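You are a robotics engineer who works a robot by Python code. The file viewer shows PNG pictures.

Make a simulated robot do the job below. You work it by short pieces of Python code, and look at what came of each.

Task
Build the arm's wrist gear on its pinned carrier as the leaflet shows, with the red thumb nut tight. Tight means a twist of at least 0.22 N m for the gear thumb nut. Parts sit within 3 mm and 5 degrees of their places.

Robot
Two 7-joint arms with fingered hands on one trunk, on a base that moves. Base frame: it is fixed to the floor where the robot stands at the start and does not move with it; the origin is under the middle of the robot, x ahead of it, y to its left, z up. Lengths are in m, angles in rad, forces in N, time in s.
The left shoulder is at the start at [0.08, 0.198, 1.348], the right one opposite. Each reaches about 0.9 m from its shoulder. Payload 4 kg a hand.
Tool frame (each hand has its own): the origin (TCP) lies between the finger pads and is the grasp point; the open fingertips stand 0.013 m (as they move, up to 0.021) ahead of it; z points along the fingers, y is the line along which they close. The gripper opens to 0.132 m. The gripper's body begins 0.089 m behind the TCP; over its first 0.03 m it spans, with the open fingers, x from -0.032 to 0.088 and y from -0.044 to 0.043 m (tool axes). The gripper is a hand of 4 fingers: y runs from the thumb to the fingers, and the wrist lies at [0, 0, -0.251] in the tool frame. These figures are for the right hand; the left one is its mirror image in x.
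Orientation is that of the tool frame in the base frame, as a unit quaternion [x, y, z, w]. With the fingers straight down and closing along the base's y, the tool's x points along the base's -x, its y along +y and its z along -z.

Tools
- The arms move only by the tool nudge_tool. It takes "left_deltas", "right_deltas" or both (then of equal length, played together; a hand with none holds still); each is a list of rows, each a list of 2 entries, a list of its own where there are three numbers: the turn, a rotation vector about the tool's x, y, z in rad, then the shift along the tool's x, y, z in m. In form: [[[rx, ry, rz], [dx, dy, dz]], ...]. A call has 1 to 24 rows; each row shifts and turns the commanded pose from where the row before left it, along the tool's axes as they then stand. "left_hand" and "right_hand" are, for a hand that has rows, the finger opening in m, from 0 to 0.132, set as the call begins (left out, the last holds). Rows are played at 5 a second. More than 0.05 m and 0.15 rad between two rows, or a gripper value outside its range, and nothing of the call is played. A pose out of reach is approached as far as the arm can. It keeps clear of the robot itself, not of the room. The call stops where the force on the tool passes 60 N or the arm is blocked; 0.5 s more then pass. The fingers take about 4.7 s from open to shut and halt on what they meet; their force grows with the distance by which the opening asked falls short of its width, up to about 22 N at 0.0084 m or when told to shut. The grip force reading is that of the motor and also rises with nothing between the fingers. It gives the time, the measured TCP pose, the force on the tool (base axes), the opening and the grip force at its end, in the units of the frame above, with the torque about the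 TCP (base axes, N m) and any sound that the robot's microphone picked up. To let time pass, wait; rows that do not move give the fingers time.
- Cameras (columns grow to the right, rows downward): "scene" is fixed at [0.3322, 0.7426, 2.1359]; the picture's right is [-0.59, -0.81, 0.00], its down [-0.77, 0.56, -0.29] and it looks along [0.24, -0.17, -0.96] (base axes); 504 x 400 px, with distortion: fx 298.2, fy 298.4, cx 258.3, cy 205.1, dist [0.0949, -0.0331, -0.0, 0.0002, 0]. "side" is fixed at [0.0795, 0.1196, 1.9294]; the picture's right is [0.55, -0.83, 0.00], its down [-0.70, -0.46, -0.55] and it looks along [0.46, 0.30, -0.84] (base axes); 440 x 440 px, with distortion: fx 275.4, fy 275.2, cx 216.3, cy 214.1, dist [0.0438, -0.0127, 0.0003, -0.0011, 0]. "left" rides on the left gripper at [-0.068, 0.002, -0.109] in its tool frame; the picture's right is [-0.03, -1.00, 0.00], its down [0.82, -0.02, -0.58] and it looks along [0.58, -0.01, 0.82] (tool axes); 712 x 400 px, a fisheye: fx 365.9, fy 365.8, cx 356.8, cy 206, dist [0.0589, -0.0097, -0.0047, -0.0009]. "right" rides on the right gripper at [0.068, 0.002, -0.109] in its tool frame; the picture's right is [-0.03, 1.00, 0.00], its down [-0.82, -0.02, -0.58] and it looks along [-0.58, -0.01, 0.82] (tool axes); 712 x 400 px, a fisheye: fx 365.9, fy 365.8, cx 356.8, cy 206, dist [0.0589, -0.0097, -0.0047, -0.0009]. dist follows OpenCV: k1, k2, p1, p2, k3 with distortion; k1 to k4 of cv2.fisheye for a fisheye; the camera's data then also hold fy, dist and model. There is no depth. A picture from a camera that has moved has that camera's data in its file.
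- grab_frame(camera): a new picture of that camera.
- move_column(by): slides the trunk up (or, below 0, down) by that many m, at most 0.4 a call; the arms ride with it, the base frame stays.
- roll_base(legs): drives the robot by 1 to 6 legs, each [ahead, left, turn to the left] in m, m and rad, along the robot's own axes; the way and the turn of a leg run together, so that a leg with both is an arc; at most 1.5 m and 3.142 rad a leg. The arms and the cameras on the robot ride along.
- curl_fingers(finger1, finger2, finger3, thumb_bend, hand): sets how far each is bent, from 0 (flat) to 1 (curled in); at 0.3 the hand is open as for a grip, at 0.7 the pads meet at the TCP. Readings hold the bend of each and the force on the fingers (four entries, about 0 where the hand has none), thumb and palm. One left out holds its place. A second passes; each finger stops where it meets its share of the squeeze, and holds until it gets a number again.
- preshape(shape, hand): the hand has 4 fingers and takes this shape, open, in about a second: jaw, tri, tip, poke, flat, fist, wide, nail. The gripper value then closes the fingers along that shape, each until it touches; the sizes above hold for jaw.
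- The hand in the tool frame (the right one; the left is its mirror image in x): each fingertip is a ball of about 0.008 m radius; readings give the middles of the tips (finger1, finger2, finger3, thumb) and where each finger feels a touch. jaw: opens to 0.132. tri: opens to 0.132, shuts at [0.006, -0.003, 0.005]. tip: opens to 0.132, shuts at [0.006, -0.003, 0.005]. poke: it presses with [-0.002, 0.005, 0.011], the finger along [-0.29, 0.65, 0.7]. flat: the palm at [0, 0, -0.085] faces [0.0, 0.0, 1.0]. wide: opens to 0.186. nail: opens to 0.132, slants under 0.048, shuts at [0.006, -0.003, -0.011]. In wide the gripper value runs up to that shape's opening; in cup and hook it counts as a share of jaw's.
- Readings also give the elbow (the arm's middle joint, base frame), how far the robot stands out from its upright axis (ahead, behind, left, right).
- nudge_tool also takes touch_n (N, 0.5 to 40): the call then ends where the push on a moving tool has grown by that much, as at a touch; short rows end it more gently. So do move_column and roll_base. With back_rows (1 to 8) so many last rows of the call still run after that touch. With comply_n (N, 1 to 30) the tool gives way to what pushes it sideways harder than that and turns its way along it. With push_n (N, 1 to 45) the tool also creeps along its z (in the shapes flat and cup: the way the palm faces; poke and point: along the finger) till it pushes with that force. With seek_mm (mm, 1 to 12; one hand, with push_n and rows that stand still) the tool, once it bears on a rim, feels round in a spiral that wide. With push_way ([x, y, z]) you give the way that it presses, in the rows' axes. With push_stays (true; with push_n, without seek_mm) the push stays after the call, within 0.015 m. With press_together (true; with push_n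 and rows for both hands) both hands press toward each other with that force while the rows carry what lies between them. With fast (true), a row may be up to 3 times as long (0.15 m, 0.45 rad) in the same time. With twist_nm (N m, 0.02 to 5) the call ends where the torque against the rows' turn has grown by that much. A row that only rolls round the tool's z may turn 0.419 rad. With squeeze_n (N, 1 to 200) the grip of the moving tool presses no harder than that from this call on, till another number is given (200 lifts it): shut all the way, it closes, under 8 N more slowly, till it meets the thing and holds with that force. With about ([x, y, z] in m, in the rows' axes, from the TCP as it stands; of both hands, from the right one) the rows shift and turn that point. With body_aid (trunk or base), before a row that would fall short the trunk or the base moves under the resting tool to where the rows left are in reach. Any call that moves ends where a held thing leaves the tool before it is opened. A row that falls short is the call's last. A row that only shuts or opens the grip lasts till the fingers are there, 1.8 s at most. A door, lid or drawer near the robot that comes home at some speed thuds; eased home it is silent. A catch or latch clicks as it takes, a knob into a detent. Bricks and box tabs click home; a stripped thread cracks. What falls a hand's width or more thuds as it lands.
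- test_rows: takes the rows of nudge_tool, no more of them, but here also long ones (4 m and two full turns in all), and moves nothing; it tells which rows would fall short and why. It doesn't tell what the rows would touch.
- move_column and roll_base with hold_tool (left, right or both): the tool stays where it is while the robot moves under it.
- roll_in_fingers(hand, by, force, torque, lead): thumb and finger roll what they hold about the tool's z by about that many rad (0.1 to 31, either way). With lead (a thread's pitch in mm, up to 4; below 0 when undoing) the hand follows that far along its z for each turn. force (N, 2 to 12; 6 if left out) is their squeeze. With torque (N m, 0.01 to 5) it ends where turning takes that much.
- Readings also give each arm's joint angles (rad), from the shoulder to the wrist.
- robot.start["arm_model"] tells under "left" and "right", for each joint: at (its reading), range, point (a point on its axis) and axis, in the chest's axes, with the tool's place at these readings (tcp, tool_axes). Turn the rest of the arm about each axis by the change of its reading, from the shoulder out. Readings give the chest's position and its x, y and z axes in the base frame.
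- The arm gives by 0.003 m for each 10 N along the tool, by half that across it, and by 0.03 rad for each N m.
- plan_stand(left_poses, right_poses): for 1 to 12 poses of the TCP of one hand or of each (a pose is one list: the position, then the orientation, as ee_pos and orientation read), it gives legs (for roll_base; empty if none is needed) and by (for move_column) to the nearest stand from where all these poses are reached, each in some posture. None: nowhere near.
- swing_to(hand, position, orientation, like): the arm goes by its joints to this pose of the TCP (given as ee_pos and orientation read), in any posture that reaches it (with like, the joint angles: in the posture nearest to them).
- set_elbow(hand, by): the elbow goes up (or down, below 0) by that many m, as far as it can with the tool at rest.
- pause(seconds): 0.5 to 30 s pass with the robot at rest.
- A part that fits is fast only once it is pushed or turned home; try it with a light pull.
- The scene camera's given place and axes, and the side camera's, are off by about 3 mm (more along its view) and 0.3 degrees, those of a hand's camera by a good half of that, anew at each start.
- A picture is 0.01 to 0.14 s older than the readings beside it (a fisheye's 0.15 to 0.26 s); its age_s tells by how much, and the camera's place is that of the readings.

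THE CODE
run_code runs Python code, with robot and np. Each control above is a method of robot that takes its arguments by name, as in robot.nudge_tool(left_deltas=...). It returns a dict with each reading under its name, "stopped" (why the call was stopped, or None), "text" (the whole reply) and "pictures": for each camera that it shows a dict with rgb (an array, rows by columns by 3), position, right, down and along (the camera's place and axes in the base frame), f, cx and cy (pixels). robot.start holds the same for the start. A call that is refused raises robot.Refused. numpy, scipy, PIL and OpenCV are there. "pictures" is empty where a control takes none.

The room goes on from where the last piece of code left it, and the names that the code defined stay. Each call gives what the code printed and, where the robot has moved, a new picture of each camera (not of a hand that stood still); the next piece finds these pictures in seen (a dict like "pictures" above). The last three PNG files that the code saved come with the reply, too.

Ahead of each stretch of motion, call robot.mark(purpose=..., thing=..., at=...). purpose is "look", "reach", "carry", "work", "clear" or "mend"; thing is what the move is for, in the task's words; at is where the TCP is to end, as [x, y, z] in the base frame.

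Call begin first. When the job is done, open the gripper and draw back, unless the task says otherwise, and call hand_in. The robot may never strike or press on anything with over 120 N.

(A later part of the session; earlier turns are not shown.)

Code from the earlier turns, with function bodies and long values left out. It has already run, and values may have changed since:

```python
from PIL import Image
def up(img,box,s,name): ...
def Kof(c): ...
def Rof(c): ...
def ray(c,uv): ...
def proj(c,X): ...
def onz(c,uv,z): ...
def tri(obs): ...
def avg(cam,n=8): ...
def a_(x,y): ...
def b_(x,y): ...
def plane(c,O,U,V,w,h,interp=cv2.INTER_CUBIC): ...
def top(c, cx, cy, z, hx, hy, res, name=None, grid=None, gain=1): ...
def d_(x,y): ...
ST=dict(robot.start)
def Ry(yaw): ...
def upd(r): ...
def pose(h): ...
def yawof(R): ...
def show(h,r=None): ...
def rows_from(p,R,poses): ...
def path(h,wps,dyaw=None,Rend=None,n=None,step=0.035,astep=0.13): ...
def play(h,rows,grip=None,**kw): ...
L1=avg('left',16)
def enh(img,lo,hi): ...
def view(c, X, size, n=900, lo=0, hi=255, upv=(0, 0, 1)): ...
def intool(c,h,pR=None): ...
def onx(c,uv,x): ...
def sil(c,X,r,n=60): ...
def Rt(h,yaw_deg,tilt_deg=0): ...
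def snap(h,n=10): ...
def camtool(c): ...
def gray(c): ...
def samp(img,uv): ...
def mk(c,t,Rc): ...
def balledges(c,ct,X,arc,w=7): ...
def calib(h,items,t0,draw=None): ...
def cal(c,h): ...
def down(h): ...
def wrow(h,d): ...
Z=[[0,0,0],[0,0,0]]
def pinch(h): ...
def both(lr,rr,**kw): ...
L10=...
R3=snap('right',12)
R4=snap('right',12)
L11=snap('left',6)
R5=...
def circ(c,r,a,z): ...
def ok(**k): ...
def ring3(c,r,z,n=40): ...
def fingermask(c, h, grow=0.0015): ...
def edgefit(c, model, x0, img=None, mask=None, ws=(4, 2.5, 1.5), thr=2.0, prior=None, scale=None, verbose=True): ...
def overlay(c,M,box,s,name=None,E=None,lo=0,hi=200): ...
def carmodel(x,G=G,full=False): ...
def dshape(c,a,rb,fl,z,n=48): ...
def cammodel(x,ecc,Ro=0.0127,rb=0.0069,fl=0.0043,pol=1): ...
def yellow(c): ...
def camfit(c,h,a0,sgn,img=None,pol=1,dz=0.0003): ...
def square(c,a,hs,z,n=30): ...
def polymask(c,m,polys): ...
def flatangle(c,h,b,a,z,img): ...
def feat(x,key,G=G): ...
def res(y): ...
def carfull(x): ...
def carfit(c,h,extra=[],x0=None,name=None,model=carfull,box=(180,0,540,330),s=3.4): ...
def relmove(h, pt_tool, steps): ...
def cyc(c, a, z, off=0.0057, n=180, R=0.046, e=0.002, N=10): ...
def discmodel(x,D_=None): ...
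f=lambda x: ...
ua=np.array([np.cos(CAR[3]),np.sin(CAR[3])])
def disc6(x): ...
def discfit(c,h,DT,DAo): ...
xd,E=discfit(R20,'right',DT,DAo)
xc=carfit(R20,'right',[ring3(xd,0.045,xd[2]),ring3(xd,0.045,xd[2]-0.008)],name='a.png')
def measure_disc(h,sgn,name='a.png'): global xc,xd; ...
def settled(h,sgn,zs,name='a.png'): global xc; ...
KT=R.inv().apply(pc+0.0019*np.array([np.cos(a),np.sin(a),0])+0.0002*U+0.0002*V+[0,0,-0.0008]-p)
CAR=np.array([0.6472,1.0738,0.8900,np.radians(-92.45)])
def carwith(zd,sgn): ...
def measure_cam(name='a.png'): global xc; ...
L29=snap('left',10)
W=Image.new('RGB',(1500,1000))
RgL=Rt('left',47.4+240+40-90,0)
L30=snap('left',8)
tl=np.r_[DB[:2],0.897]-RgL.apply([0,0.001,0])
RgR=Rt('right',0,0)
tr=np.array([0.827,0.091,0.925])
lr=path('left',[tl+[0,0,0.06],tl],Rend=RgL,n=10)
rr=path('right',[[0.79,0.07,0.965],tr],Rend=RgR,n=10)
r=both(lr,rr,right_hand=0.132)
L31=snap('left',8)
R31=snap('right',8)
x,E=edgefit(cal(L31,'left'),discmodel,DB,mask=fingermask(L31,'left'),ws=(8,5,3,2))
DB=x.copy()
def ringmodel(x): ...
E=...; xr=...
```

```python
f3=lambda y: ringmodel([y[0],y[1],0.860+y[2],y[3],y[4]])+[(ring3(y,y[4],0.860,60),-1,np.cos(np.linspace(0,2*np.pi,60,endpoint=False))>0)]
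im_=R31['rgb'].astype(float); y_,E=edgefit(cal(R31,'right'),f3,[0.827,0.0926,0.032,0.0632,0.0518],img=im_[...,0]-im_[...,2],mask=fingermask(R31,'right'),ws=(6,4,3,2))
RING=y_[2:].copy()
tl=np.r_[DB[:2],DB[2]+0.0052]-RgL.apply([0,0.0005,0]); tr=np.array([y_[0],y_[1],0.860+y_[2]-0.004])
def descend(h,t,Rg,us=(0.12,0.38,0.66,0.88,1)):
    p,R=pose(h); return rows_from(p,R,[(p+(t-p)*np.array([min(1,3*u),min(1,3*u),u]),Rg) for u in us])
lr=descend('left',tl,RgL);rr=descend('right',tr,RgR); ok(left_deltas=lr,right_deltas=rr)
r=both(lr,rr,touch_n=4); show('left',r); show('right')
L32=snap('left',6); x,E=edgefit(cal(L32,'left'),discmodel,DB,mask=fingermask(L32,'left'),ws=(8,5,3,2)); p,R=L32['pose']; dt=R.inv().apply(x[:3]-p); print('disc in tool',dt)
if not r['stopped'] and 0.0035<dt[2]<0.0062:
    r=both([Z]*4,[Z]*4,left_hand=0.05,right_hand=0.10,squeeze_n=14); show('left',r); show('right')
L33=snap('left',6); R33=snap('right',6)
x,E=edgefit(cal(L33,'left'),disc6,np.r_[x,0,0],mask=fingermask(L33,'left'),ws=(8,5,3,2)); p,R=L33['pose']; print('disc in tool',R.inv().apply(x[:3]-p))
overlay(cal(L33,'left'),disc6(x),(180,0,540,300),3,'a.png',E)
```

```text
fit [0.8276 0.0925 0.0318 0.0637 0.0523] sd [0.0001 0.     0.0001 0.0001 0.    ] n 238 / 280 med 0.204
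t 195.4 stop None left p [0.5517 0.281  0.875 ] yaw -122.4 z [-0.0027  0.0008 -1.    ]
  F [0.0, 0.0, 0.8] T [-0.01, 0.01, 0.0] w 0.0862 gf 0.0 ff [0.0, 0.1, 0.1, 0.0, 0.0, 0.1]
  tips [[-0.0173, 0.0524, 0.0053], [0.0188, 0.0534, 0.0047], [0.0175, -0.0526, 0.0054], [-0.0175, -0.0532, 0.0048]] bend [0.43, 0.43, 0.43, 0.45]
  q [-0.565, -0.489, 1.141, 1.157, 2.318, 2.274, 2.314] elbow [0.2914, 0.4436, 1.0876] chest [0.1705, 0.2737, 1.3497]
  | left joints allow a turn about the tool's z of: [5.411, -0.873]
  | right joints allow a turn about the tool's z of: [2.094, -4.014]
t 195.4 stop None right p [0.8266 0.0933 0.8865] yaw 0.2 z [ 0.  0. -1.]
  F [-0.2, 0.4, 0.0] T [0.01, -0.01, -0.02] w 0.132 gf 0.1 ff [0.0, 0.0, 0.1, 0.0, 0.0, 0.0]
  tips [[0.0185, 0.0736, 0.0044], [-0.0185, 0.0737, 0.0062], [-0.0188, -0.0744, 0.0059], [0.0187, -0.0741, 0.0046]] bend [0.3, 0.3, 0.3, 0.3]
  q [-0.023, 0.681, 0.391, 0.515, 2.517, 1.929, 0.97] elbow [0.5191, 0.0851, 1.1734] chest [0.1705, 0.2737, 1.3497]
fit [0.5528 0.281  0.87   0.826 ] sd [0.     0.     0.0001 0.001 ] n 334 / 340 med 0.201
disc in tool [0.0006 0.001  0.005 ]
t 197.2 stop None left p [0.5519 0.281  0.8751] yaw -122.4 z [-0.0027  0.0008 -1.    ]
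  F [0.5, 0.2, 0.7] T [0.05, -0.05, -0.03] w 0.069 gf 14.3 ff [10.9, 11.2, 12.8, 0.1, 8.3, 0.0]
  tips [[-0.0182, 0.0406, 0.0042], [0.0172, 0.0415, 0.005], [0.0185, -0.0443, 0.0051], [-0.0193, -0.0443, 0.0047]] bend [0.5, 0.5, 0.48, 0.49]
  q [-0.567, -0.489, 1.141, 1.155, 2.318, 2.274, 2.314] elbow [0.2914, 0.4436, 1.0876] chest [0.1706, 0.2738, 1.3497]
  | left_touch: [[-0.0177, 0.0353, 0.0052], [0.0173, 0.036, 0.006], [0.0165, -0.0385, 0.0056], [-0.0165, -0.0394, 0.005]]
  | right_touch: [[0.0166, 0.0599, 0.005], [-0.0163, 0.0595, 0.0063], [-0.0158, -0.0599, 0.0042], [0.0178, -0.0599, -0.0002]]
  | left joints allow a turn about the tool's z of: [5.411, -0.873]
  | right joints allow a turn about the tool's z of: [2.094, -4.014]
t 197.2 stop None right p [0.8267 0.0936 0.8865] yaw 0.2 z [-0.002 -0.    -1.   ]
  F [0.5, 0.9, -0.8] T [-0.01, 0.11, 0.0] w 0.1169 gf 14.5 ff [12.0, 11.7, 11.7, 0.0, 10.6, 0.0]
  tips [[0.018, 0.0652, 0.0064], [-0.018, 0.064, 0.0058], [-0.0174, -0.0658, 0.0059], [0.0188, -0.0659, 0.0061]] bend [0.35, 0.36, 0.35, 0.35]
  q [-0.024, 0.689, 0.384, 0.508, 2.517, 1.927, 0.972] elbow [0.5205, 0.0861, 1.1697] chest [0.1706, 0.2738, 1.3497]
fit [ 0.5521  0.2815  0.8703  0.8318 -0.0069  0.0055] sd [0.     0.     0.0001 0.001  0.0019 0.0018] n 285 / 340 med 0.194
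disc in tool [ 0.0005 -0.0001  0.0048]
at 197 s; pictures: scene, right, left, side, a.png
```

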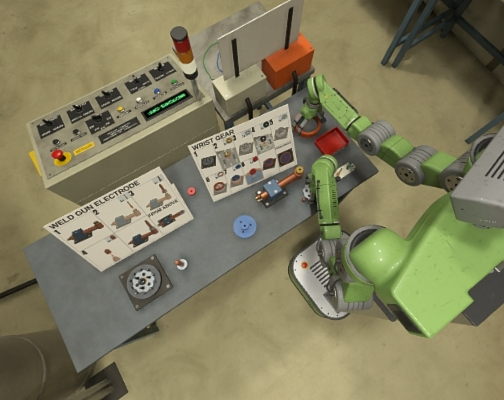

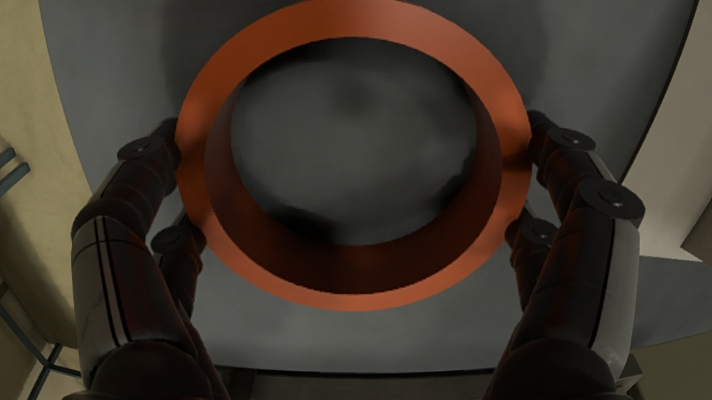

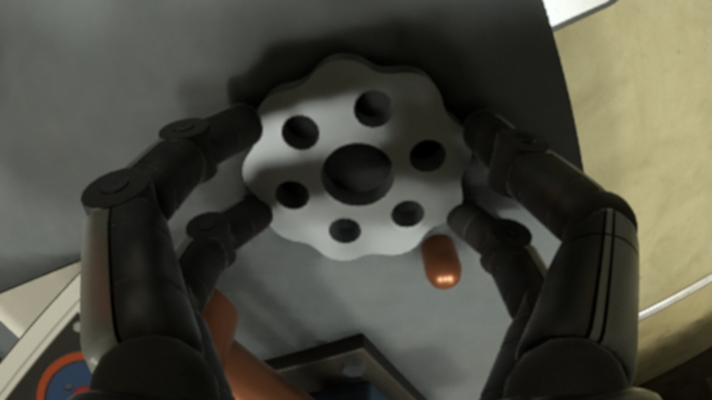

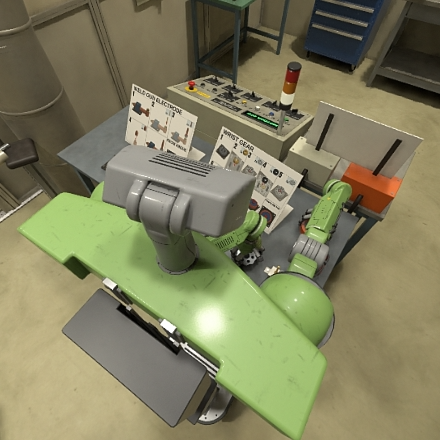

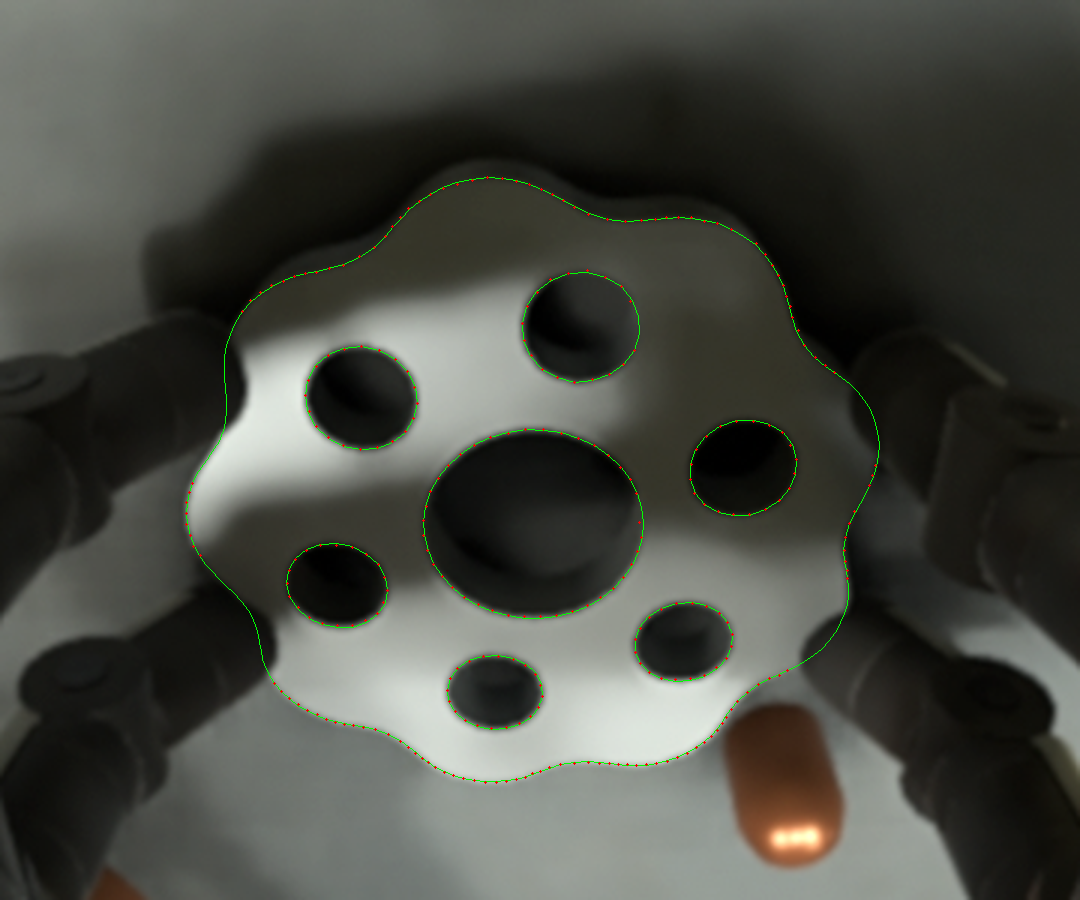

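```python
DT=R.inv().apply(x[:3]-p); DAo=x[3]+np.radians(240)-yawof(R); print(np.degrees(DAo)%360)
def fine(r): assert not r['stopped'] and 'out of reach' not in r['text'], r['text']
robot.mark(purpose='carry',thing='second cycloid disc',at=[0.647,1.076,0.922])
r=both([wrow('left',[0,0,z]) for z in (0.003,0.008,0.014)],[wrow('right',[0,0,z]) for z in (0.003,0.008,0.014)]); fine(r); show('left',r); show('right')
assert ST['left_width']>0.065 and ST['right_width']>0.11
RgL=Ry(CAR[3]-DAo)
lr=path('left',[[0.555,0.29,0.96],[0.58,0.34,1.0],[0.605,0.425,1.005]],Rend=RgL,n=10); rr=path('right',[[0.79,0.09,0.975],[0.635,0.075,1.015]],Rend=RgR,n=10); ok(left_deltas=lr,right_deltas=rr)
r=both(lr,rr); fine(r)
r=upd(robot.roll_base(legs=[[0.045,0.645,0]])); show('left',r); show('right'); print(ST['robot x, y, heading'])
L34,e,ea=measure_disc('left',-1); R34=snap('right',8)
```

```text
50.01881512522431
t 198.4 stop None left p [0.5502 0.2812 0.8992] yaw -122.4 z [-0.0027  0.0008 -1.    ]
  F [-0.3, 0.5, -1.9] T [-0.02, 0.03, 0.04] w 0.069 gf 14.4 ff [10.9, 10.8, 13.0, 0.1, 8.7, 0.0]
  tips [[-0.0179, 0.0405, 0.0056], [0.0182, 0.0396, 0.0052], [0.0185, -0.0443, 0.0051], [-0.0193, -0.0443, 0.0047]] bend [0.5, 0.5, 0.48, 0.49]
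  q [-0.569, -0.515, 1.22, 1.157, 2.257, 2.365, 2.255] elbow [0.2892, 0.4409, 1.0999] chest [0.1706, 0.2729, 1.3493]
  | left_touch: [[-0.0181, 0.0355, 0.005], [0.0186, 0.0353, 0.0046], [0.0162, -0.0398, 0.0052], [-0.0158, -0.0392, 0.0048]]
  | right_touch: [[0.0162, 0.0604, 0.0055], [-0.0172, 0.0593, 0.0057], [-0.0166, -0.0595, 0.0038], [0.0176, -0.0602, -0.0005]]
  | left joints allow a turn about the tool's z of: [5.411, -1.047]
  | right joints allow a turn about the tool's z of: [2.094, -4.014]
t 198.4 stop None right p [0.8284 0.0931 0.9107] yaw 0.2 z [ 0.002  0.    -1.   ]
  F [0.3, 0.0, -4.3] T [0.0, 0.01, 0.01] w 0.1167 gf 14.3 ff [12.4, 11.5, 11.9, 0.0, 11.5, 0.0]
  tips [[0.018, 0.0652, 0.0064], [-0.018, 0.064, 0.0058], [-0.0174, -0.0658, 0.0059], [0.0188, -0.0659, 0.0061]] bend [0.35, 0.36, 0.35, 0.35]
  q [-0.023, 0.654, 0.468, 0.527, 2.47, 2.019, 0.922] elbow [0.5154, 0.0836, 1.1747] chest [0.1706, 0.2729, 1.3493]
t 205.2 stop None left p [0.6488 1.0596 1.0047] yaw -142.8 z [ 0.0051 -0.0025 -1.    ]
  F [0.1, 0.3, -2.8] T [-0.01, 0.02, 0.02] w 0.0692 gf 14.5 ff [10.9, 11.2, 13.6, 0.0, 9.5, 0.0]
  tips [[-0.0179, 0.0405, 0.0056], [0.0182, 0.0396, 0.0052], [0.0185, -0.0443, 0.0051], [-0.0183, -0.0438, 0.0051]] bend [0.5, 0.5, 0.48, 0.48]
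  q [-0.134, -0.581, 1.595, 1.011, 1.981, 2.716, 1.19] elbow [0.3561, 1.1002, 1.1572] chest [0.2128, 0.9092, 1.3538]
  | left_touch: [[-0.0178, 0.0347, 0.0047], [0.0182, 0.0349, 0.005], [0.0159, -0.0391, 0.0044], [-0.0156, -0.0388, 0.0049]]
  | right_touch: [[0.0173, 0.0597, 0.0067], [-0.0172, 0.0583, 0.0057], [-0.0168, -0.0611, 0.005], [0.0163, -0.0601, -0.0008]]
t 205.2 stop None right p [0.6789 0.7083 1.0147] yaw -0.3 z [-0.002 -0.002 -1.   ]
  F [0.4, -0.3, -3.9] T [0.02, -0.01, -0.01] w 0.1167 gf 14.3 ff [12.9, 11.8, 13.2, 0.1, 11.6, 0.0]
  tips [[0.018, 0.0652, 0.0064], [-0.018, 0.064, 0.0058], [-0.0174, -0.0658, 0.0059], [0.0187, -0.066, 0.0062]] bend [0.35, 0.36, 0.35, 0.35]
  q [0.014, -0.45, 1.592, 0.88, 1.972, 2.721, 0.398] elbow [0.3877, 0.7084, 1.1652] chest [0.2128, 0.9092, 1.3538]
[0.2151, 0.9103, 0.001]
fit [ 0.6492  1.06    0.9997  4.6612 -0.0133 -0.0011] sd [0.0001 0.     0.0001 0.0011 0.0027 0.0028] n 180 / 340 med 0.113
in tool [ 0.0005 -0.0001  0.005 ] 409.8717886223377
fit [ 0.6472  1.0735  0.8889 -1.6134] sd [0.     0.0001 0.0002 0.0016] n 145 / 446 med 0.205
err [-0.0019  0.0155] 0.4899220848809591 top over face 0.11078112980445398
at 205 s; pictures: scene, right, left, side, a.png
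```

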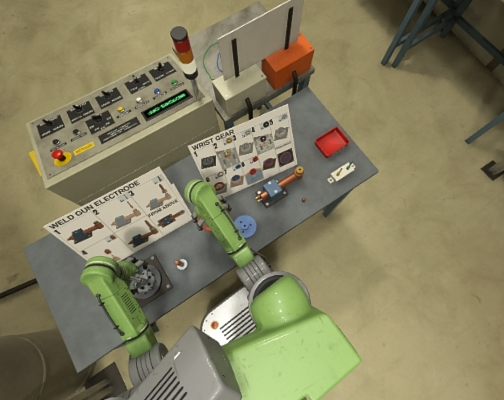

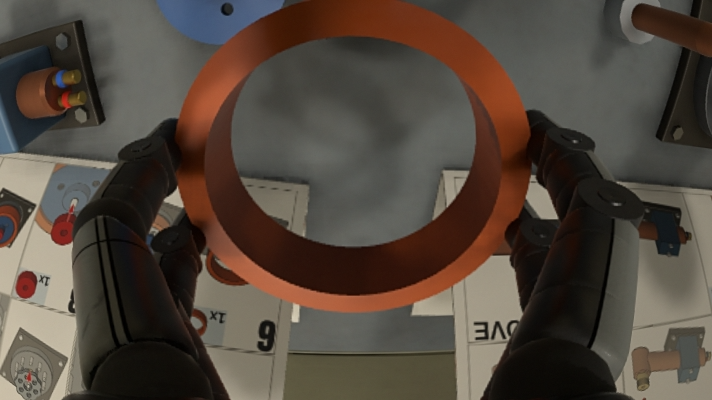

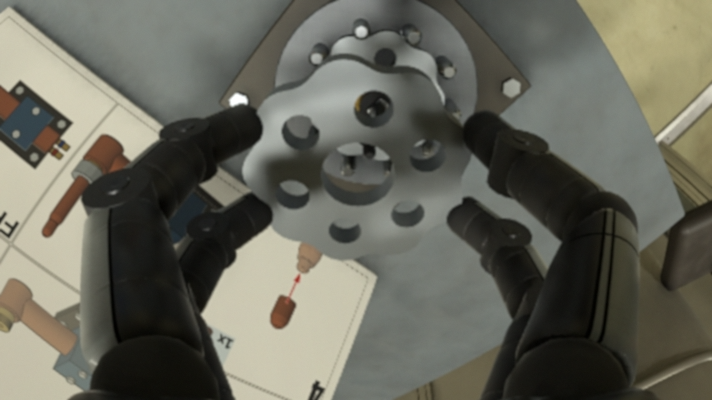

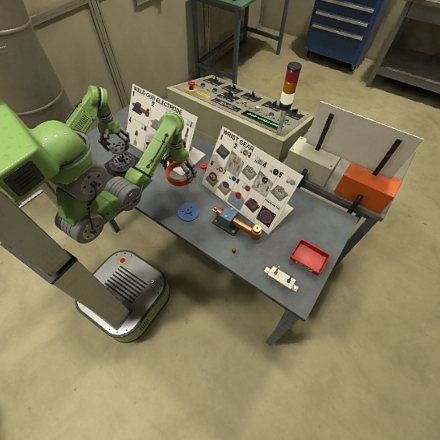

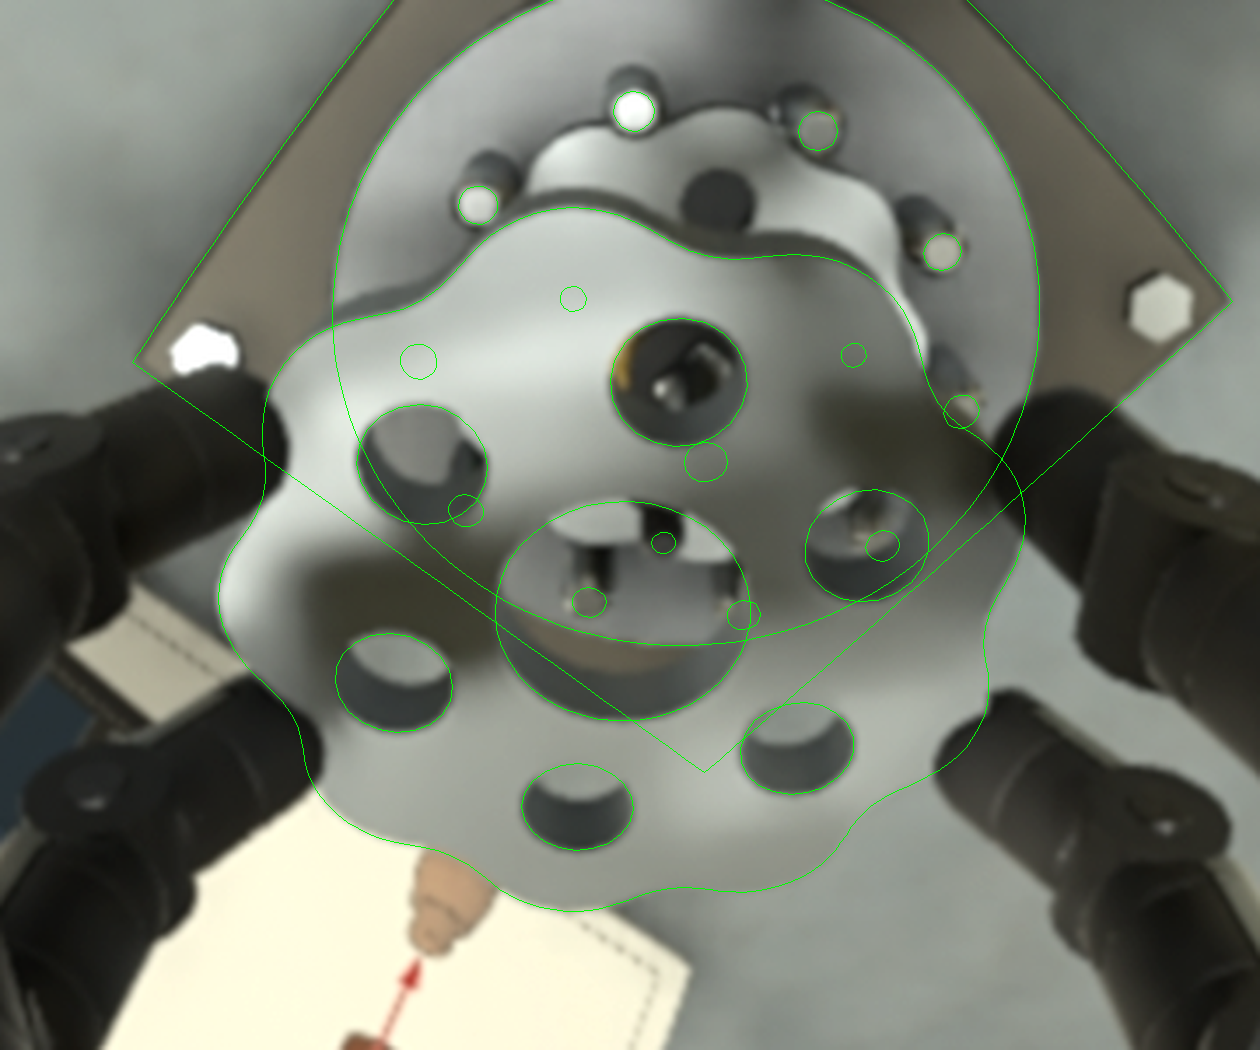

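```python
p,R=L34['pose']; DT=R.inv().apply(xd[:3]-p); DAo=xd[3]-yawof(R)
RgL=Ry(yawof(R)+np.radians(ea)); t=xd[:3]+np.r_[e,xc[2]+0.044-xd[2]]-RgL.apply(DT)
r=play('left',rows_from(p,R,[(p+(t-p)*np.array([min(1,1.7*u),min(1,1.7*u),u]),RgL) for u in (0.08,0.25,0.47,0.68,0.85,0.95,1)])); fine(r); show('left',r)
L35,e,ea=measure_disc('left',-1)
```

```text
t 207.1 stop None left p [0.6479 1.0755 0.9384] yaw -142.2 z [ 0.0051 -0.0025 -1.    ]
  F [0.4, -0.2, -2.4] T [-0.02, 0.02, 0.01] w 0.0692 gf 14.0 ff [11.1, 11.2, 13.6, 0.0, 9.5, 0.0]
  tips [[-0.0179, 0.0405, 0.0056], [0.0182, 0.0396, 0.0052], [0.0185, -0.0443, 0.0051], [-0.0183, -0.0438, 0.0051]] bend [0.5, 0.5, 0.48, 0.48]
  q [-0.091, -0.515, 1.293, 1.187, 2.105, 2.569, 1.279] elbow [0.3494, 1.1022, 1.108] chest [0.2134, 0.9093, 1.3476]
  | left_touch: [[-0.0178, 0.0354, 0.0053], [0.0174, 0.0354, 0.0048], [0.0162, -0.0388, 0.0052], [-0.0159, -0.0384, 0.0053]]
  | right_touch: [[0.0175, 0.0597, 0.0057], [-0.0169, 0.0589, 0.006], [-0.0169, -0.0612, 0.0046], [0.017, -0.0594, 0.0006]]
  | left joints allow a turn about the tool's z of: [4.363, -1.92]
fit [ 0.6483  1.076   0.9333  4.6726 -0.0109 -0.0031] sd [0.     0.     0.0001 0.001  0.0022 0.0021] n 235 / 340 med 0.107
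in tool [ 0.0006 -0.0001  0.0051] 409.9068705508772
fit [ 0.6485  1.0744  0.8896 -1.6148] sd [0.     0.     0.0001 0.0011] n 129 / 446 med 0.245
err [0.0003 0.0004] -0.2414223596060765 top over face 0.04372812201840104
at 207 s; pictures: scene, left, side, a.png
```

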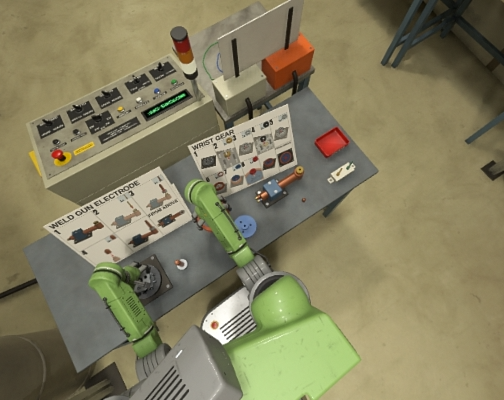

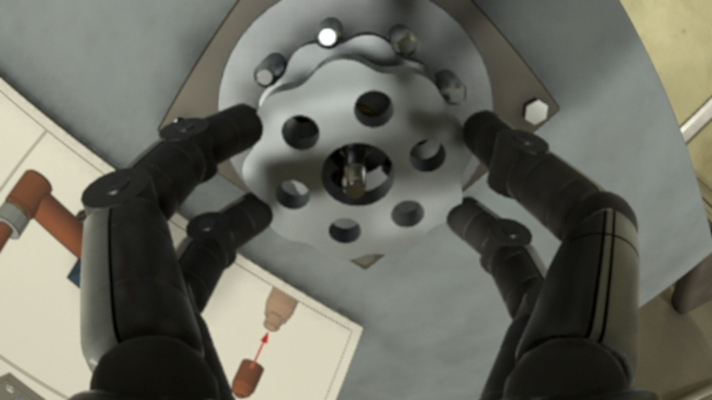

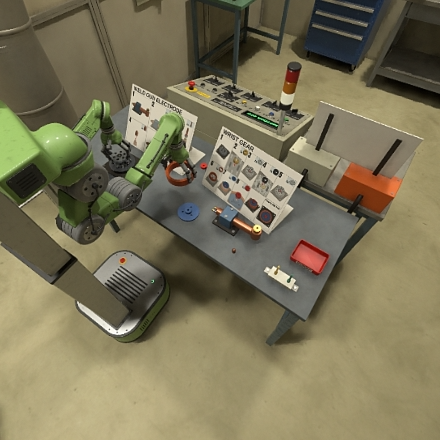

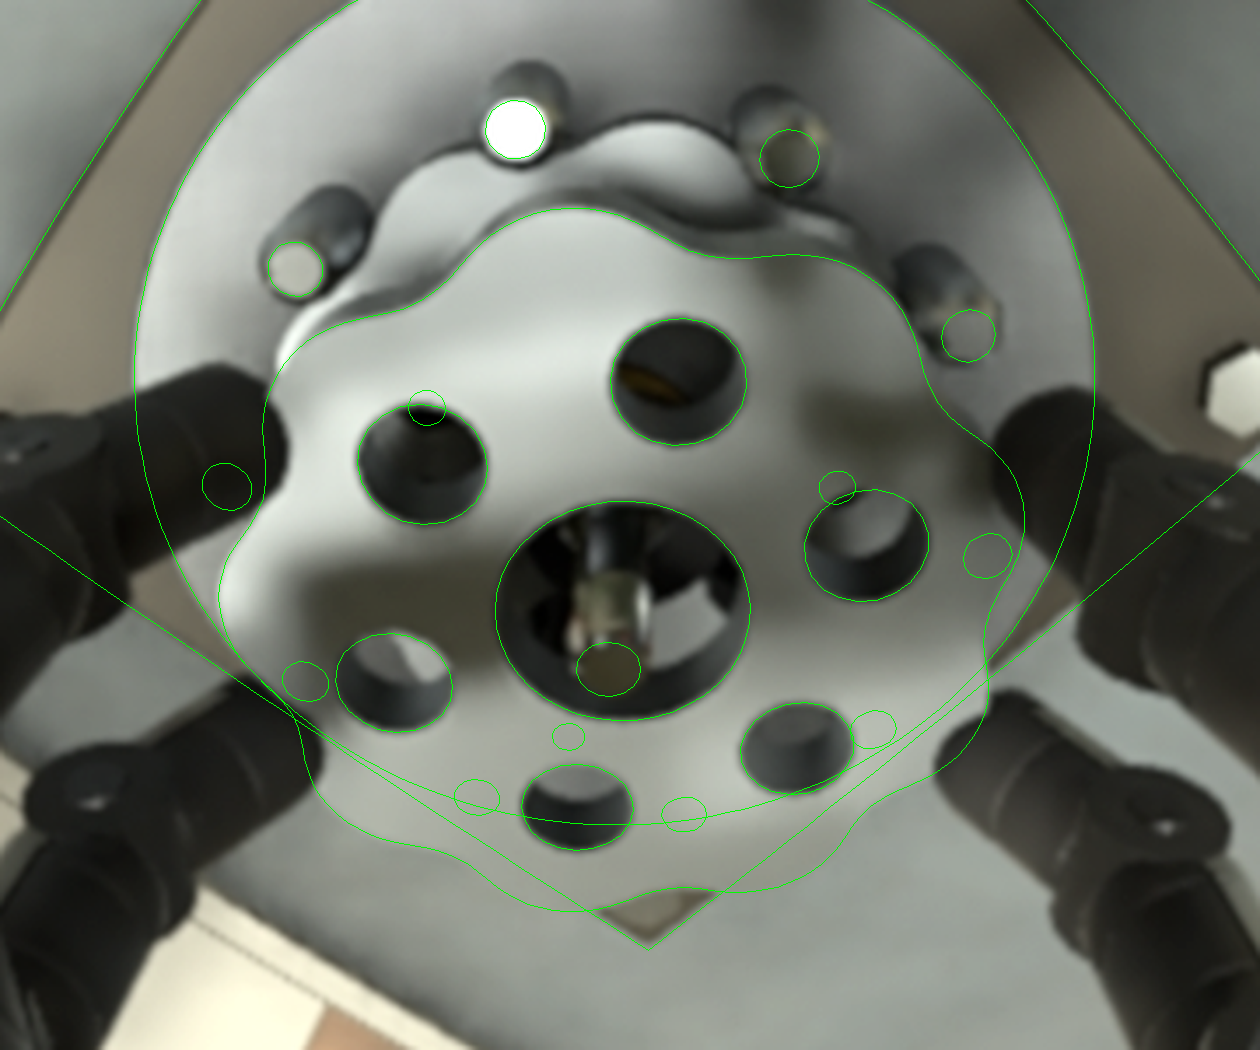

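```python
zs=[0.001,0.0025,0.004,0.006,0.008,0.010,0.0115,0.0125,0.0135,0.0145,0.0155,0.0165,0.0175]
r=play('left',relmove('left',DT,[([e[0]*.6,e[1]*.6,-z],-0.1) for z in zs]),touch_n=3); show('left',r)
L36,e,ea=measure_disc('left',-1)
```

```text
t 209.8 stop stopped in row 11 (left hand): the force on the tool changed by as much as was asked; the commanded pose now lies on the row's line, as far along as the tool got left p [0.6473 1.0757 0.926 ] yaw -142.2 z [ 0.0057 -0.0044 -1.    ]
  F [0.2, -0.7, -0.2] T [-0.05, -0.03, -0.06] w 0.0692 gf 14.0 ff [11.3, 12.7, 13.7, 0.0, 9.5, 0.1]
  tips [[-0.0179, 0.0405, 0.0056], [0.0182, 0.0396, 0.0052], [0.0185, -0.0443, 0.0051], [-0.0183, -0.0438, 0.0051]] bend [0.5, 0.5, 0.48, 0.48]
  q [-0.093, -0.499, 1.236, 1.213, 2.138, 2.529, 1.312] elbow [0.3495, 1.1025, 1.0997] chest [0.2135, 0.9094, 1.3476]
  | left_touch: [[-0.0183, 0.0349, 0.0048], [0.0188, 0.0359, 0.0069], [0.0161, -0.0393, 0.005], [-0.0158, -0.0397, 0.0052]]
  | right_touch: [[0.0172, 0.0594, 0.0066], [-0.0178, 0.0585, 0.0061], [-0.0162, -0.0617, 0.0049], [0.0164, -0.06, -0.0001]]
  | left joints allow a turn about the tool's z of: [4.538, -1.92]
  | stopped in row 11 (left hand): the force on the tool changed by as much as was asked; the commanded pose now lies on the row's line, as far along as the tool got
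fit [ 0.6477  1.0762  0.9209  4.6714 -0.0095 -0.0069] sd [0.     0.     0.0001 0.0011 0.002  0.002 ] n 272 / 340 med 0.197
in tool [ 0.0006 -0.0002  0.0051] 409.8395155670649
fit [ 0.6484  1.0753  0.8894 -1.6151] sd [0.     0.     0.0001 0.0011] n 131 / 446 med 0.289
err [0.0008 0.0011] -0.186900153066631 top over face 0.031428659952912
at 210 s; pictures: scene, left, side, a.png
```

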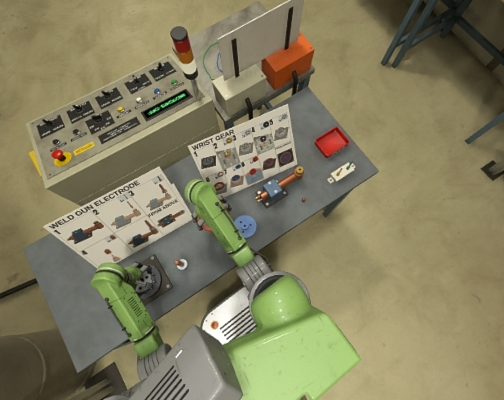

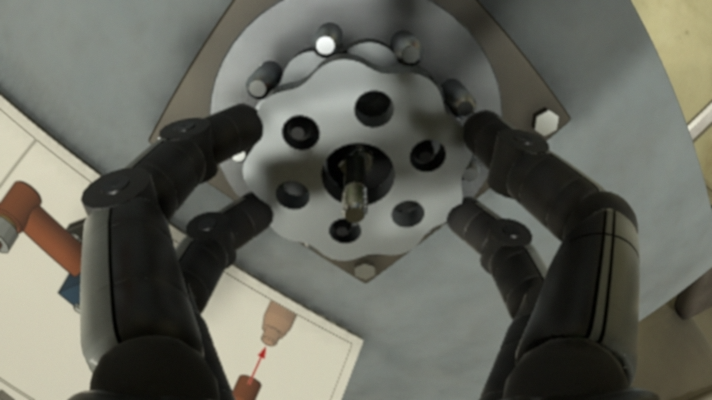

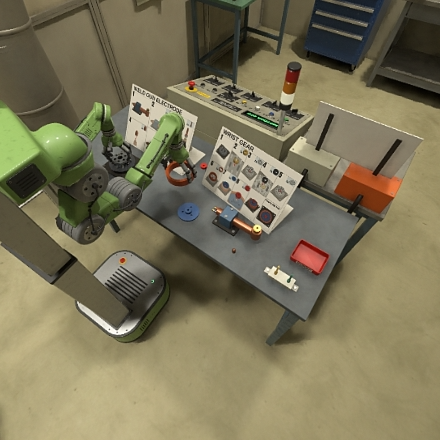

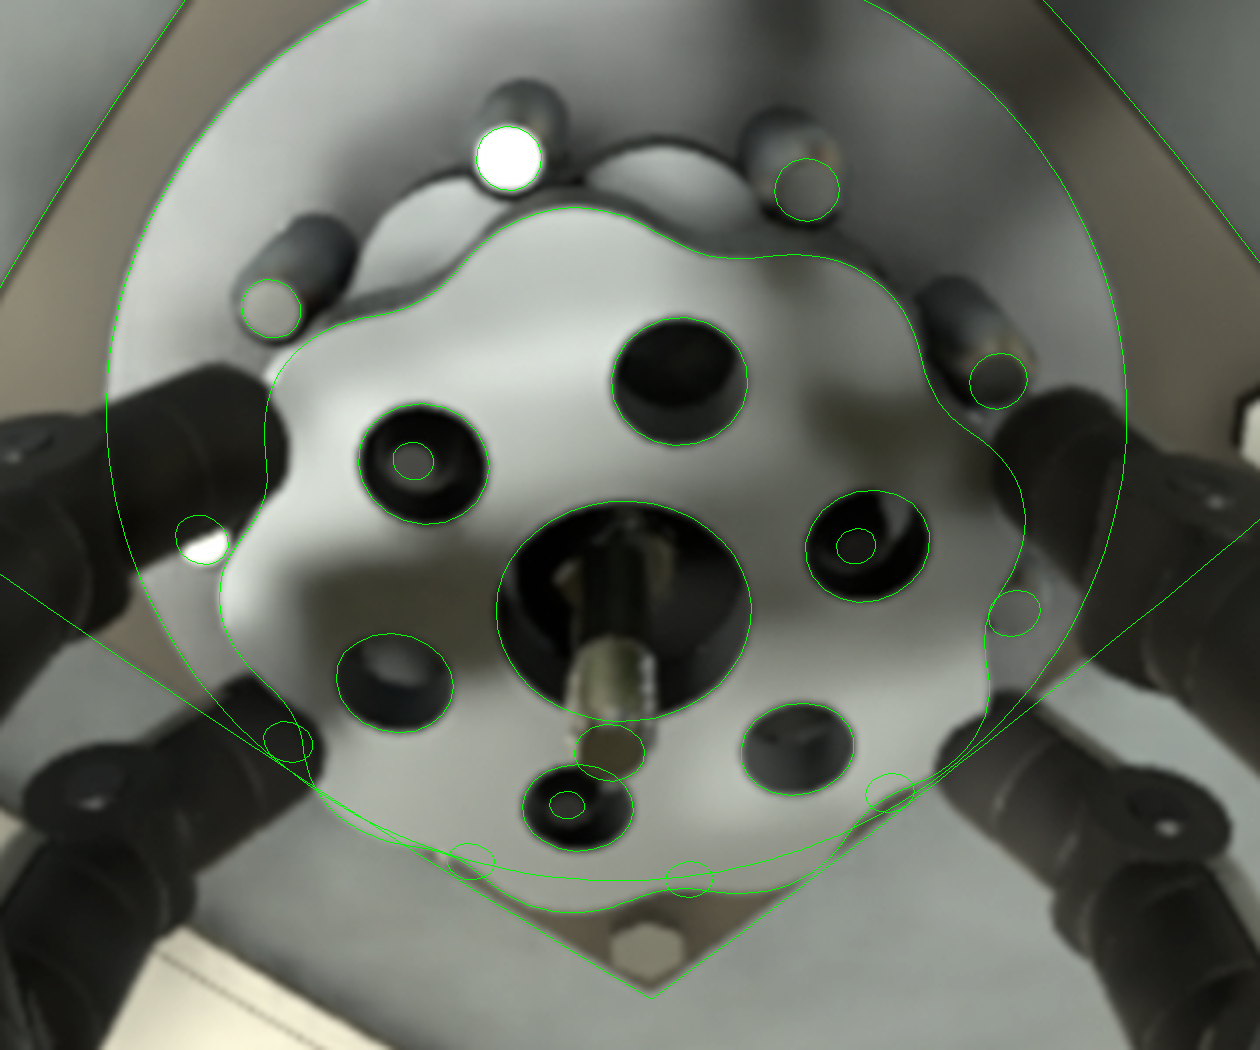

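```python
xk=carfit(L29,'left',[ring3(CAR,0.04,CAR[2]+0.01)])
yk,E=edgefit(cal(L29,'left'),lambda y:[(ring3(y,y[2],xk[2]+0.0203,60),-1)],[xk[0],xk[1]+0.002,0.0127],mask=fingermask(L29,'left'))
kc=yk[:2]-xk[:2]+0.002*ua; print('cam off nominal',kc)
e2=e+kc; print(e2)
r=play('left',relmove('left',DT,[([e2[0]*.5,e2[1]*.5,0.0006],0),([e2[0]*.85,e2[1]*.85,0.0003],0)])); show('left',r)
L37,e,ea=measure_disc('left',-1); print(e+kc)
```

```text
fit [ 0.6469  1.0729  0.8896 -1.6132] sd [0.     0.0001 0.0001 0.0015] n 202 / 446 med 0.297
fit [0.6466 1.0748 0.0131] sd [0.0001 0.0001 0.0001] n 58 / 60 med 0.402
cam off nominal [-0.0004 -0.0001]
[0.0004 0.0009]
t 210.7 stop None left p [0.6479 1.0759 0.9264] yaw -142.2 z [ 0.0051 -0.0025 -1.    ]
  F [0.4, -0.4, -2.2] T [0.0, -0.04, -0.03] w 0.0692 gf 13.2 ff [11.1, 12.4, 13.7, 0.1, 9.7, 0.0]
  tips [[-0.0179, 0.0405, 0.0056], [0.0182, 0.0396, 0.0052], [0.0185, -0.0443, 0.0051], [-0.0183, -0.0438, 0.0051]] bend [0.5, 0.5, 0.48, 0.48]
  q [-0.089, -0.494, 1.232, 1.208, 2.138, 2.527, 1.312] elbow [0.3497, 1.1031, 1.0992] chest [0.2131, 0.9092, 1.3476]
  | left_touch: [[-0.0183, 0.0347, 0.0046], [0.0177, 0.0361, 0.0057], [0.0154, -0.0394, 0.005], [-0.0158, -0.0394, 0.0044]]
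  | right_touch: [[0.0176, 0.0598, 0.0064], [-0.0164, 0.059, 0.0062], [-0.0176, -0.0605, 0.0049], [0.0169, -0.0596, -0.0009]]
  | left joints allow a turn about the tool's z of: [4.538, -1.92]
fit [ 0.6483  1.0764  0.9212  4.6722 -0.0072 -0.0054] sd [0.     0.     0.0001 0.0011 0.002  0.002 ] n 269 / 340 med 0.193
in tool [ 0.0006 -0.0002  0.0052] 409.88757568388405
fit [ 0.6474  1.0748  0.8898 -1.6139] sd [0.     0.     0.0001 0.0009] n 137 / 446 med 0.201
err [-0.0008  0.0004] -0.17080280626856847 top over face 0.031433910064684656
[-0.0012  0.0002]
at 211 s; pictures: scene, side, a.png
```

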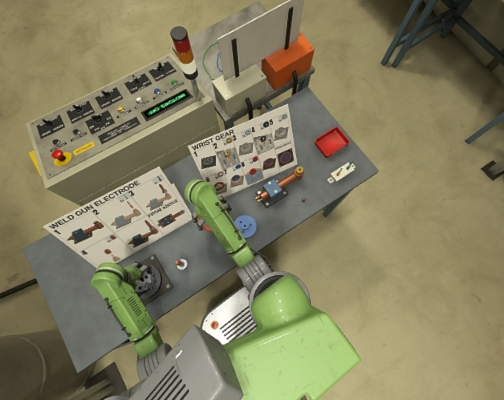

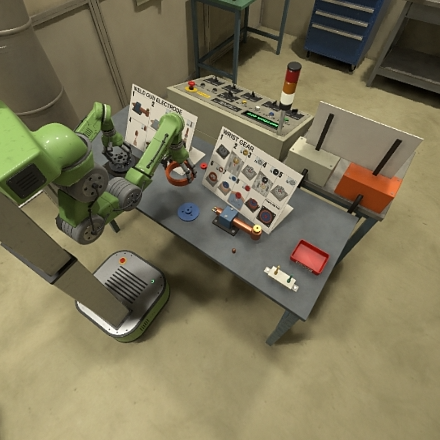

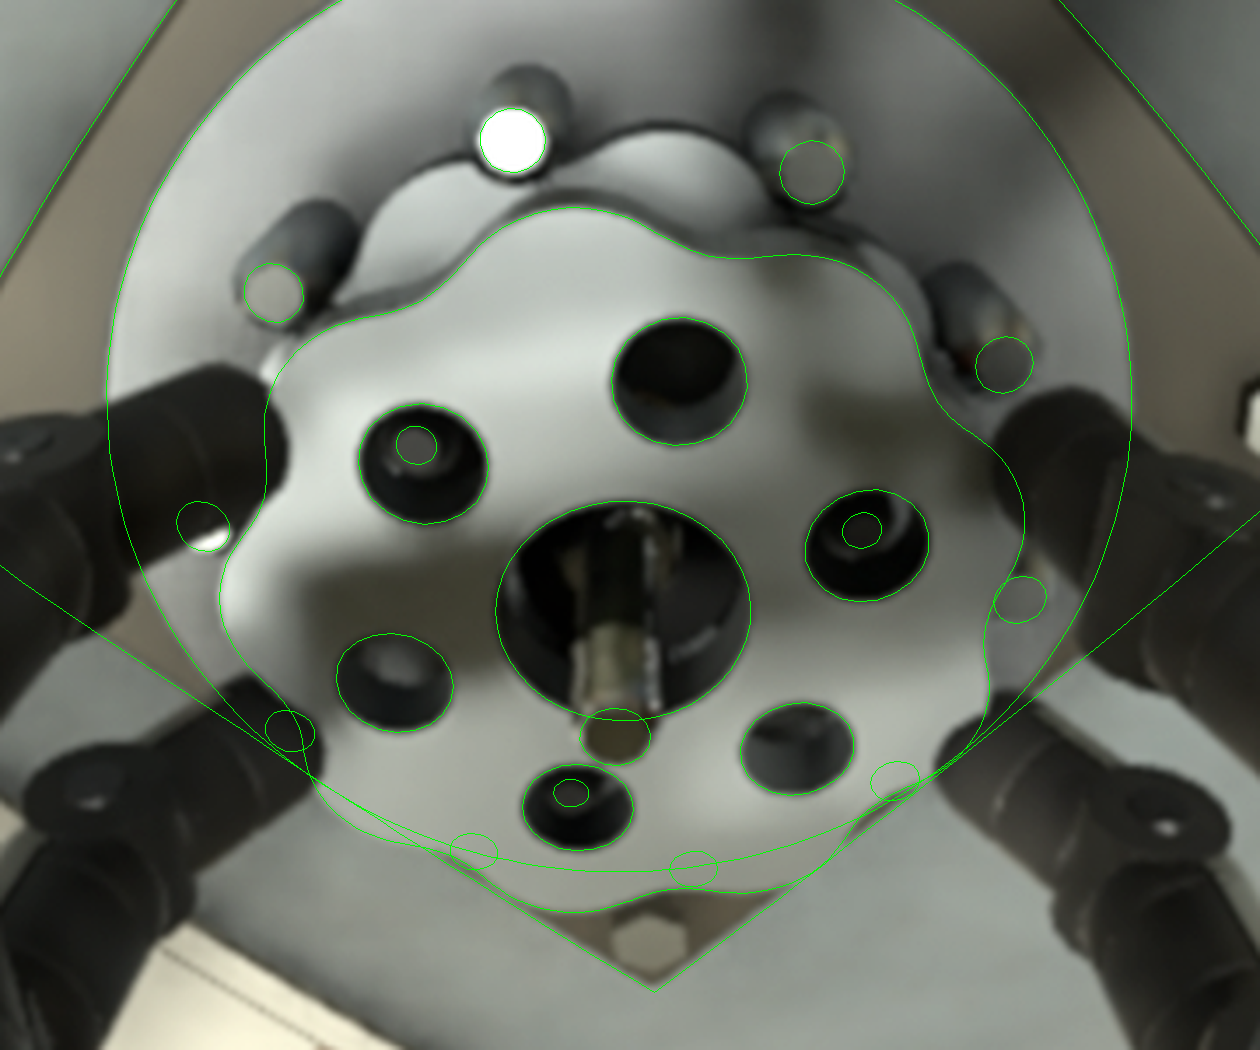

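```python
r=play('left',relmove('left',DT,[([-0.0007,0.0001,-0.0002],0)])); show('left',r)
L38,e,ea=measure_disc('left',-1); print(e+kc)
```

```text
t 212.2 stop None left p [0.6479 1.0768 0.9254] yaw -142.2 z [ 0.0051 -0.0025 -1.    ]
  F [0.9, -0.8, -1.2] T [-0.06, -0.09, 0.01] w 0.0692 gf 14.0 ff [11.9, 12.7, 13.8, 0.1, 9.9, 0.1]
  tips [[-0.0179, 0.0405, 0.0056], [0.0182, 0.0396, 0.0052], [0.0185, -0.0443, 0.0051], [-0.0183, -0.0438, 0.0051]] bend [0.5, 0.5, 0.48, 0.48]
  q [-0.089, -0.503, 1.236, 1.215, 2.136, 2.527, 1.311] elbow [0.3484, 1.1027, 1.1007] chest [0.2132, 0.9092, 1.3476]
  | left_touch: [[-0.0181, 0.0347, 0.005], [0.0184, 0.0367, 0.0058], [0.0162, -0.0396, 0.0045], [-0.0165, -0.0384, 0.0047]]
  | right_touch: [[0.0172, 0.0603, 0.0059], [-0.0176, 0.0588, 0.0064], [-0.0175, -0.0608, 0.0053], [0.0174, -0.0602, 0.0]]
  | left joints allow a turn about the tool's z of: [4.538, -1.92]
fit [ 0.6483  1.0773  0.9203  4.6707 -0.0101 -0.0067] sd [0.     0.     0.0001 0.0011 0.002  0.0019] n 268 / 340 med 0.199
in tool [ 0.0006 -0.0002  0.0051] 409.79880042754576
fit [ 0.6489  1.0753  0.8888 -1.6128] sd [0.     0.     0.0001 0.0013] n 129 / 446 med 0.298
err [ 0.0007 -0.    ] -0.01664471432115988 top over face 0.03146447331715618
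[ 0.0004 -0.0002]
at 212 s; pictures: scene, side, a.png
```

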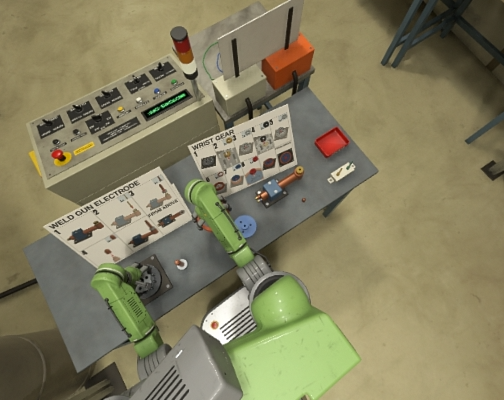

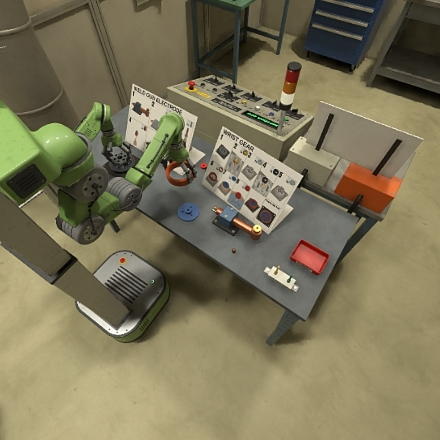

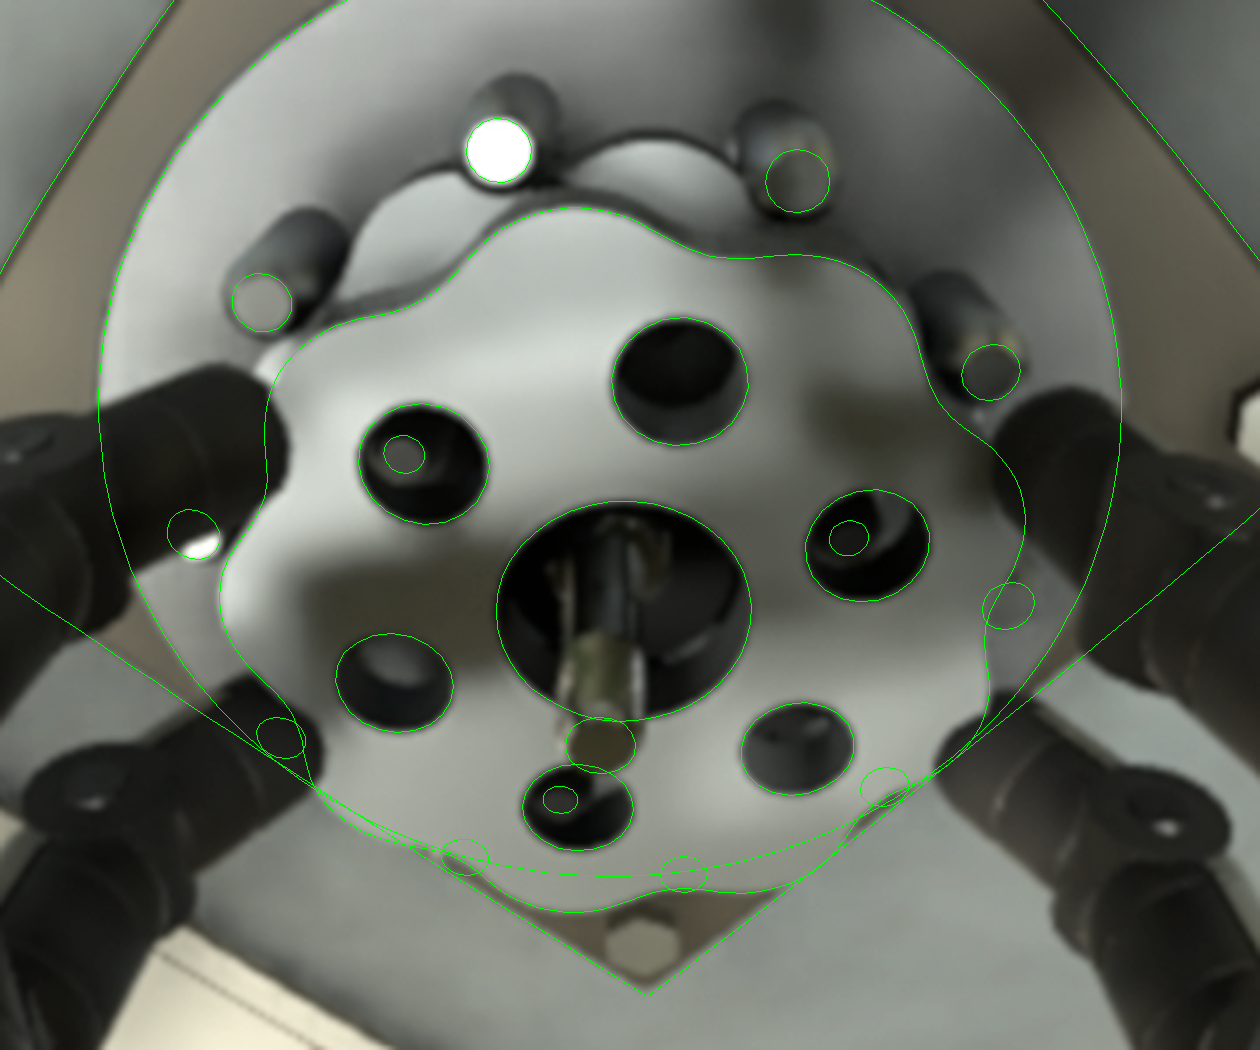

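```python
robot.mark(purpose='clear',thing='second cycloid disc',at=(pose('left')[0]+[0,0,0.012]).tolist())
r=upd(robot.nudge_tool(left_deltas=[Z,Z,Z,wrow('left',[0,0,0.004]),wrow('left',[0,0,0.008])],left_hand=0.082)); show('left',r)
L39=settled('left',-1,[0.0205,0.024,0.027,0.030])
```

```text
t 214.4 stop None left p [0.6477 1.076  0.9373] yaw -142.3 z [-0.0025  0.0012 -1.    ]
  F [-0.2, 0.4, 0.4] T [-0.04, 0.03, 0.01] w 0.0818 gf 0.1 ff [0.0, 0.0, 0.0, 0.1, 0.1, 0.1]
  tips [[-0.0186, 0.0489, 0.0053], [0.0181, 0.0488, 0.0052], [0.0179, -0.0484, 0.0064], [-0.0186, -0.0491, 0.0049]] bend [0.45, 0.45, 0.45, 0.46]
  q [-0.093, -0.511, 1.288, 1.185, 2.094, 2.576, 1.274] elbow [0.3501, 1.104, 1.1065] chest [0.2129, 0.9091, 1.3476]
  | right_touch: [[0.0172, 0.0603, 0.006], [-0.0167, 0.0586, 0.0058], [-0.0164, -0.061, 0.0054], [0.0171, -0.0596, -0.0002]]
  | left joints allow a turn about the tool's z of: [4.363, -1.92]
fit [ 0.6493  1.075   0.8921 -1.6126] sd [0.     0.     0.0001 0.0011] n 184 / 446 med 0.317
disc rel [-0.001   0.002   0.0302] -0.26068054768948146 [ 0.2881 -0.0394] 319
at 214 s; pictures: scene, left, side, a.png
```

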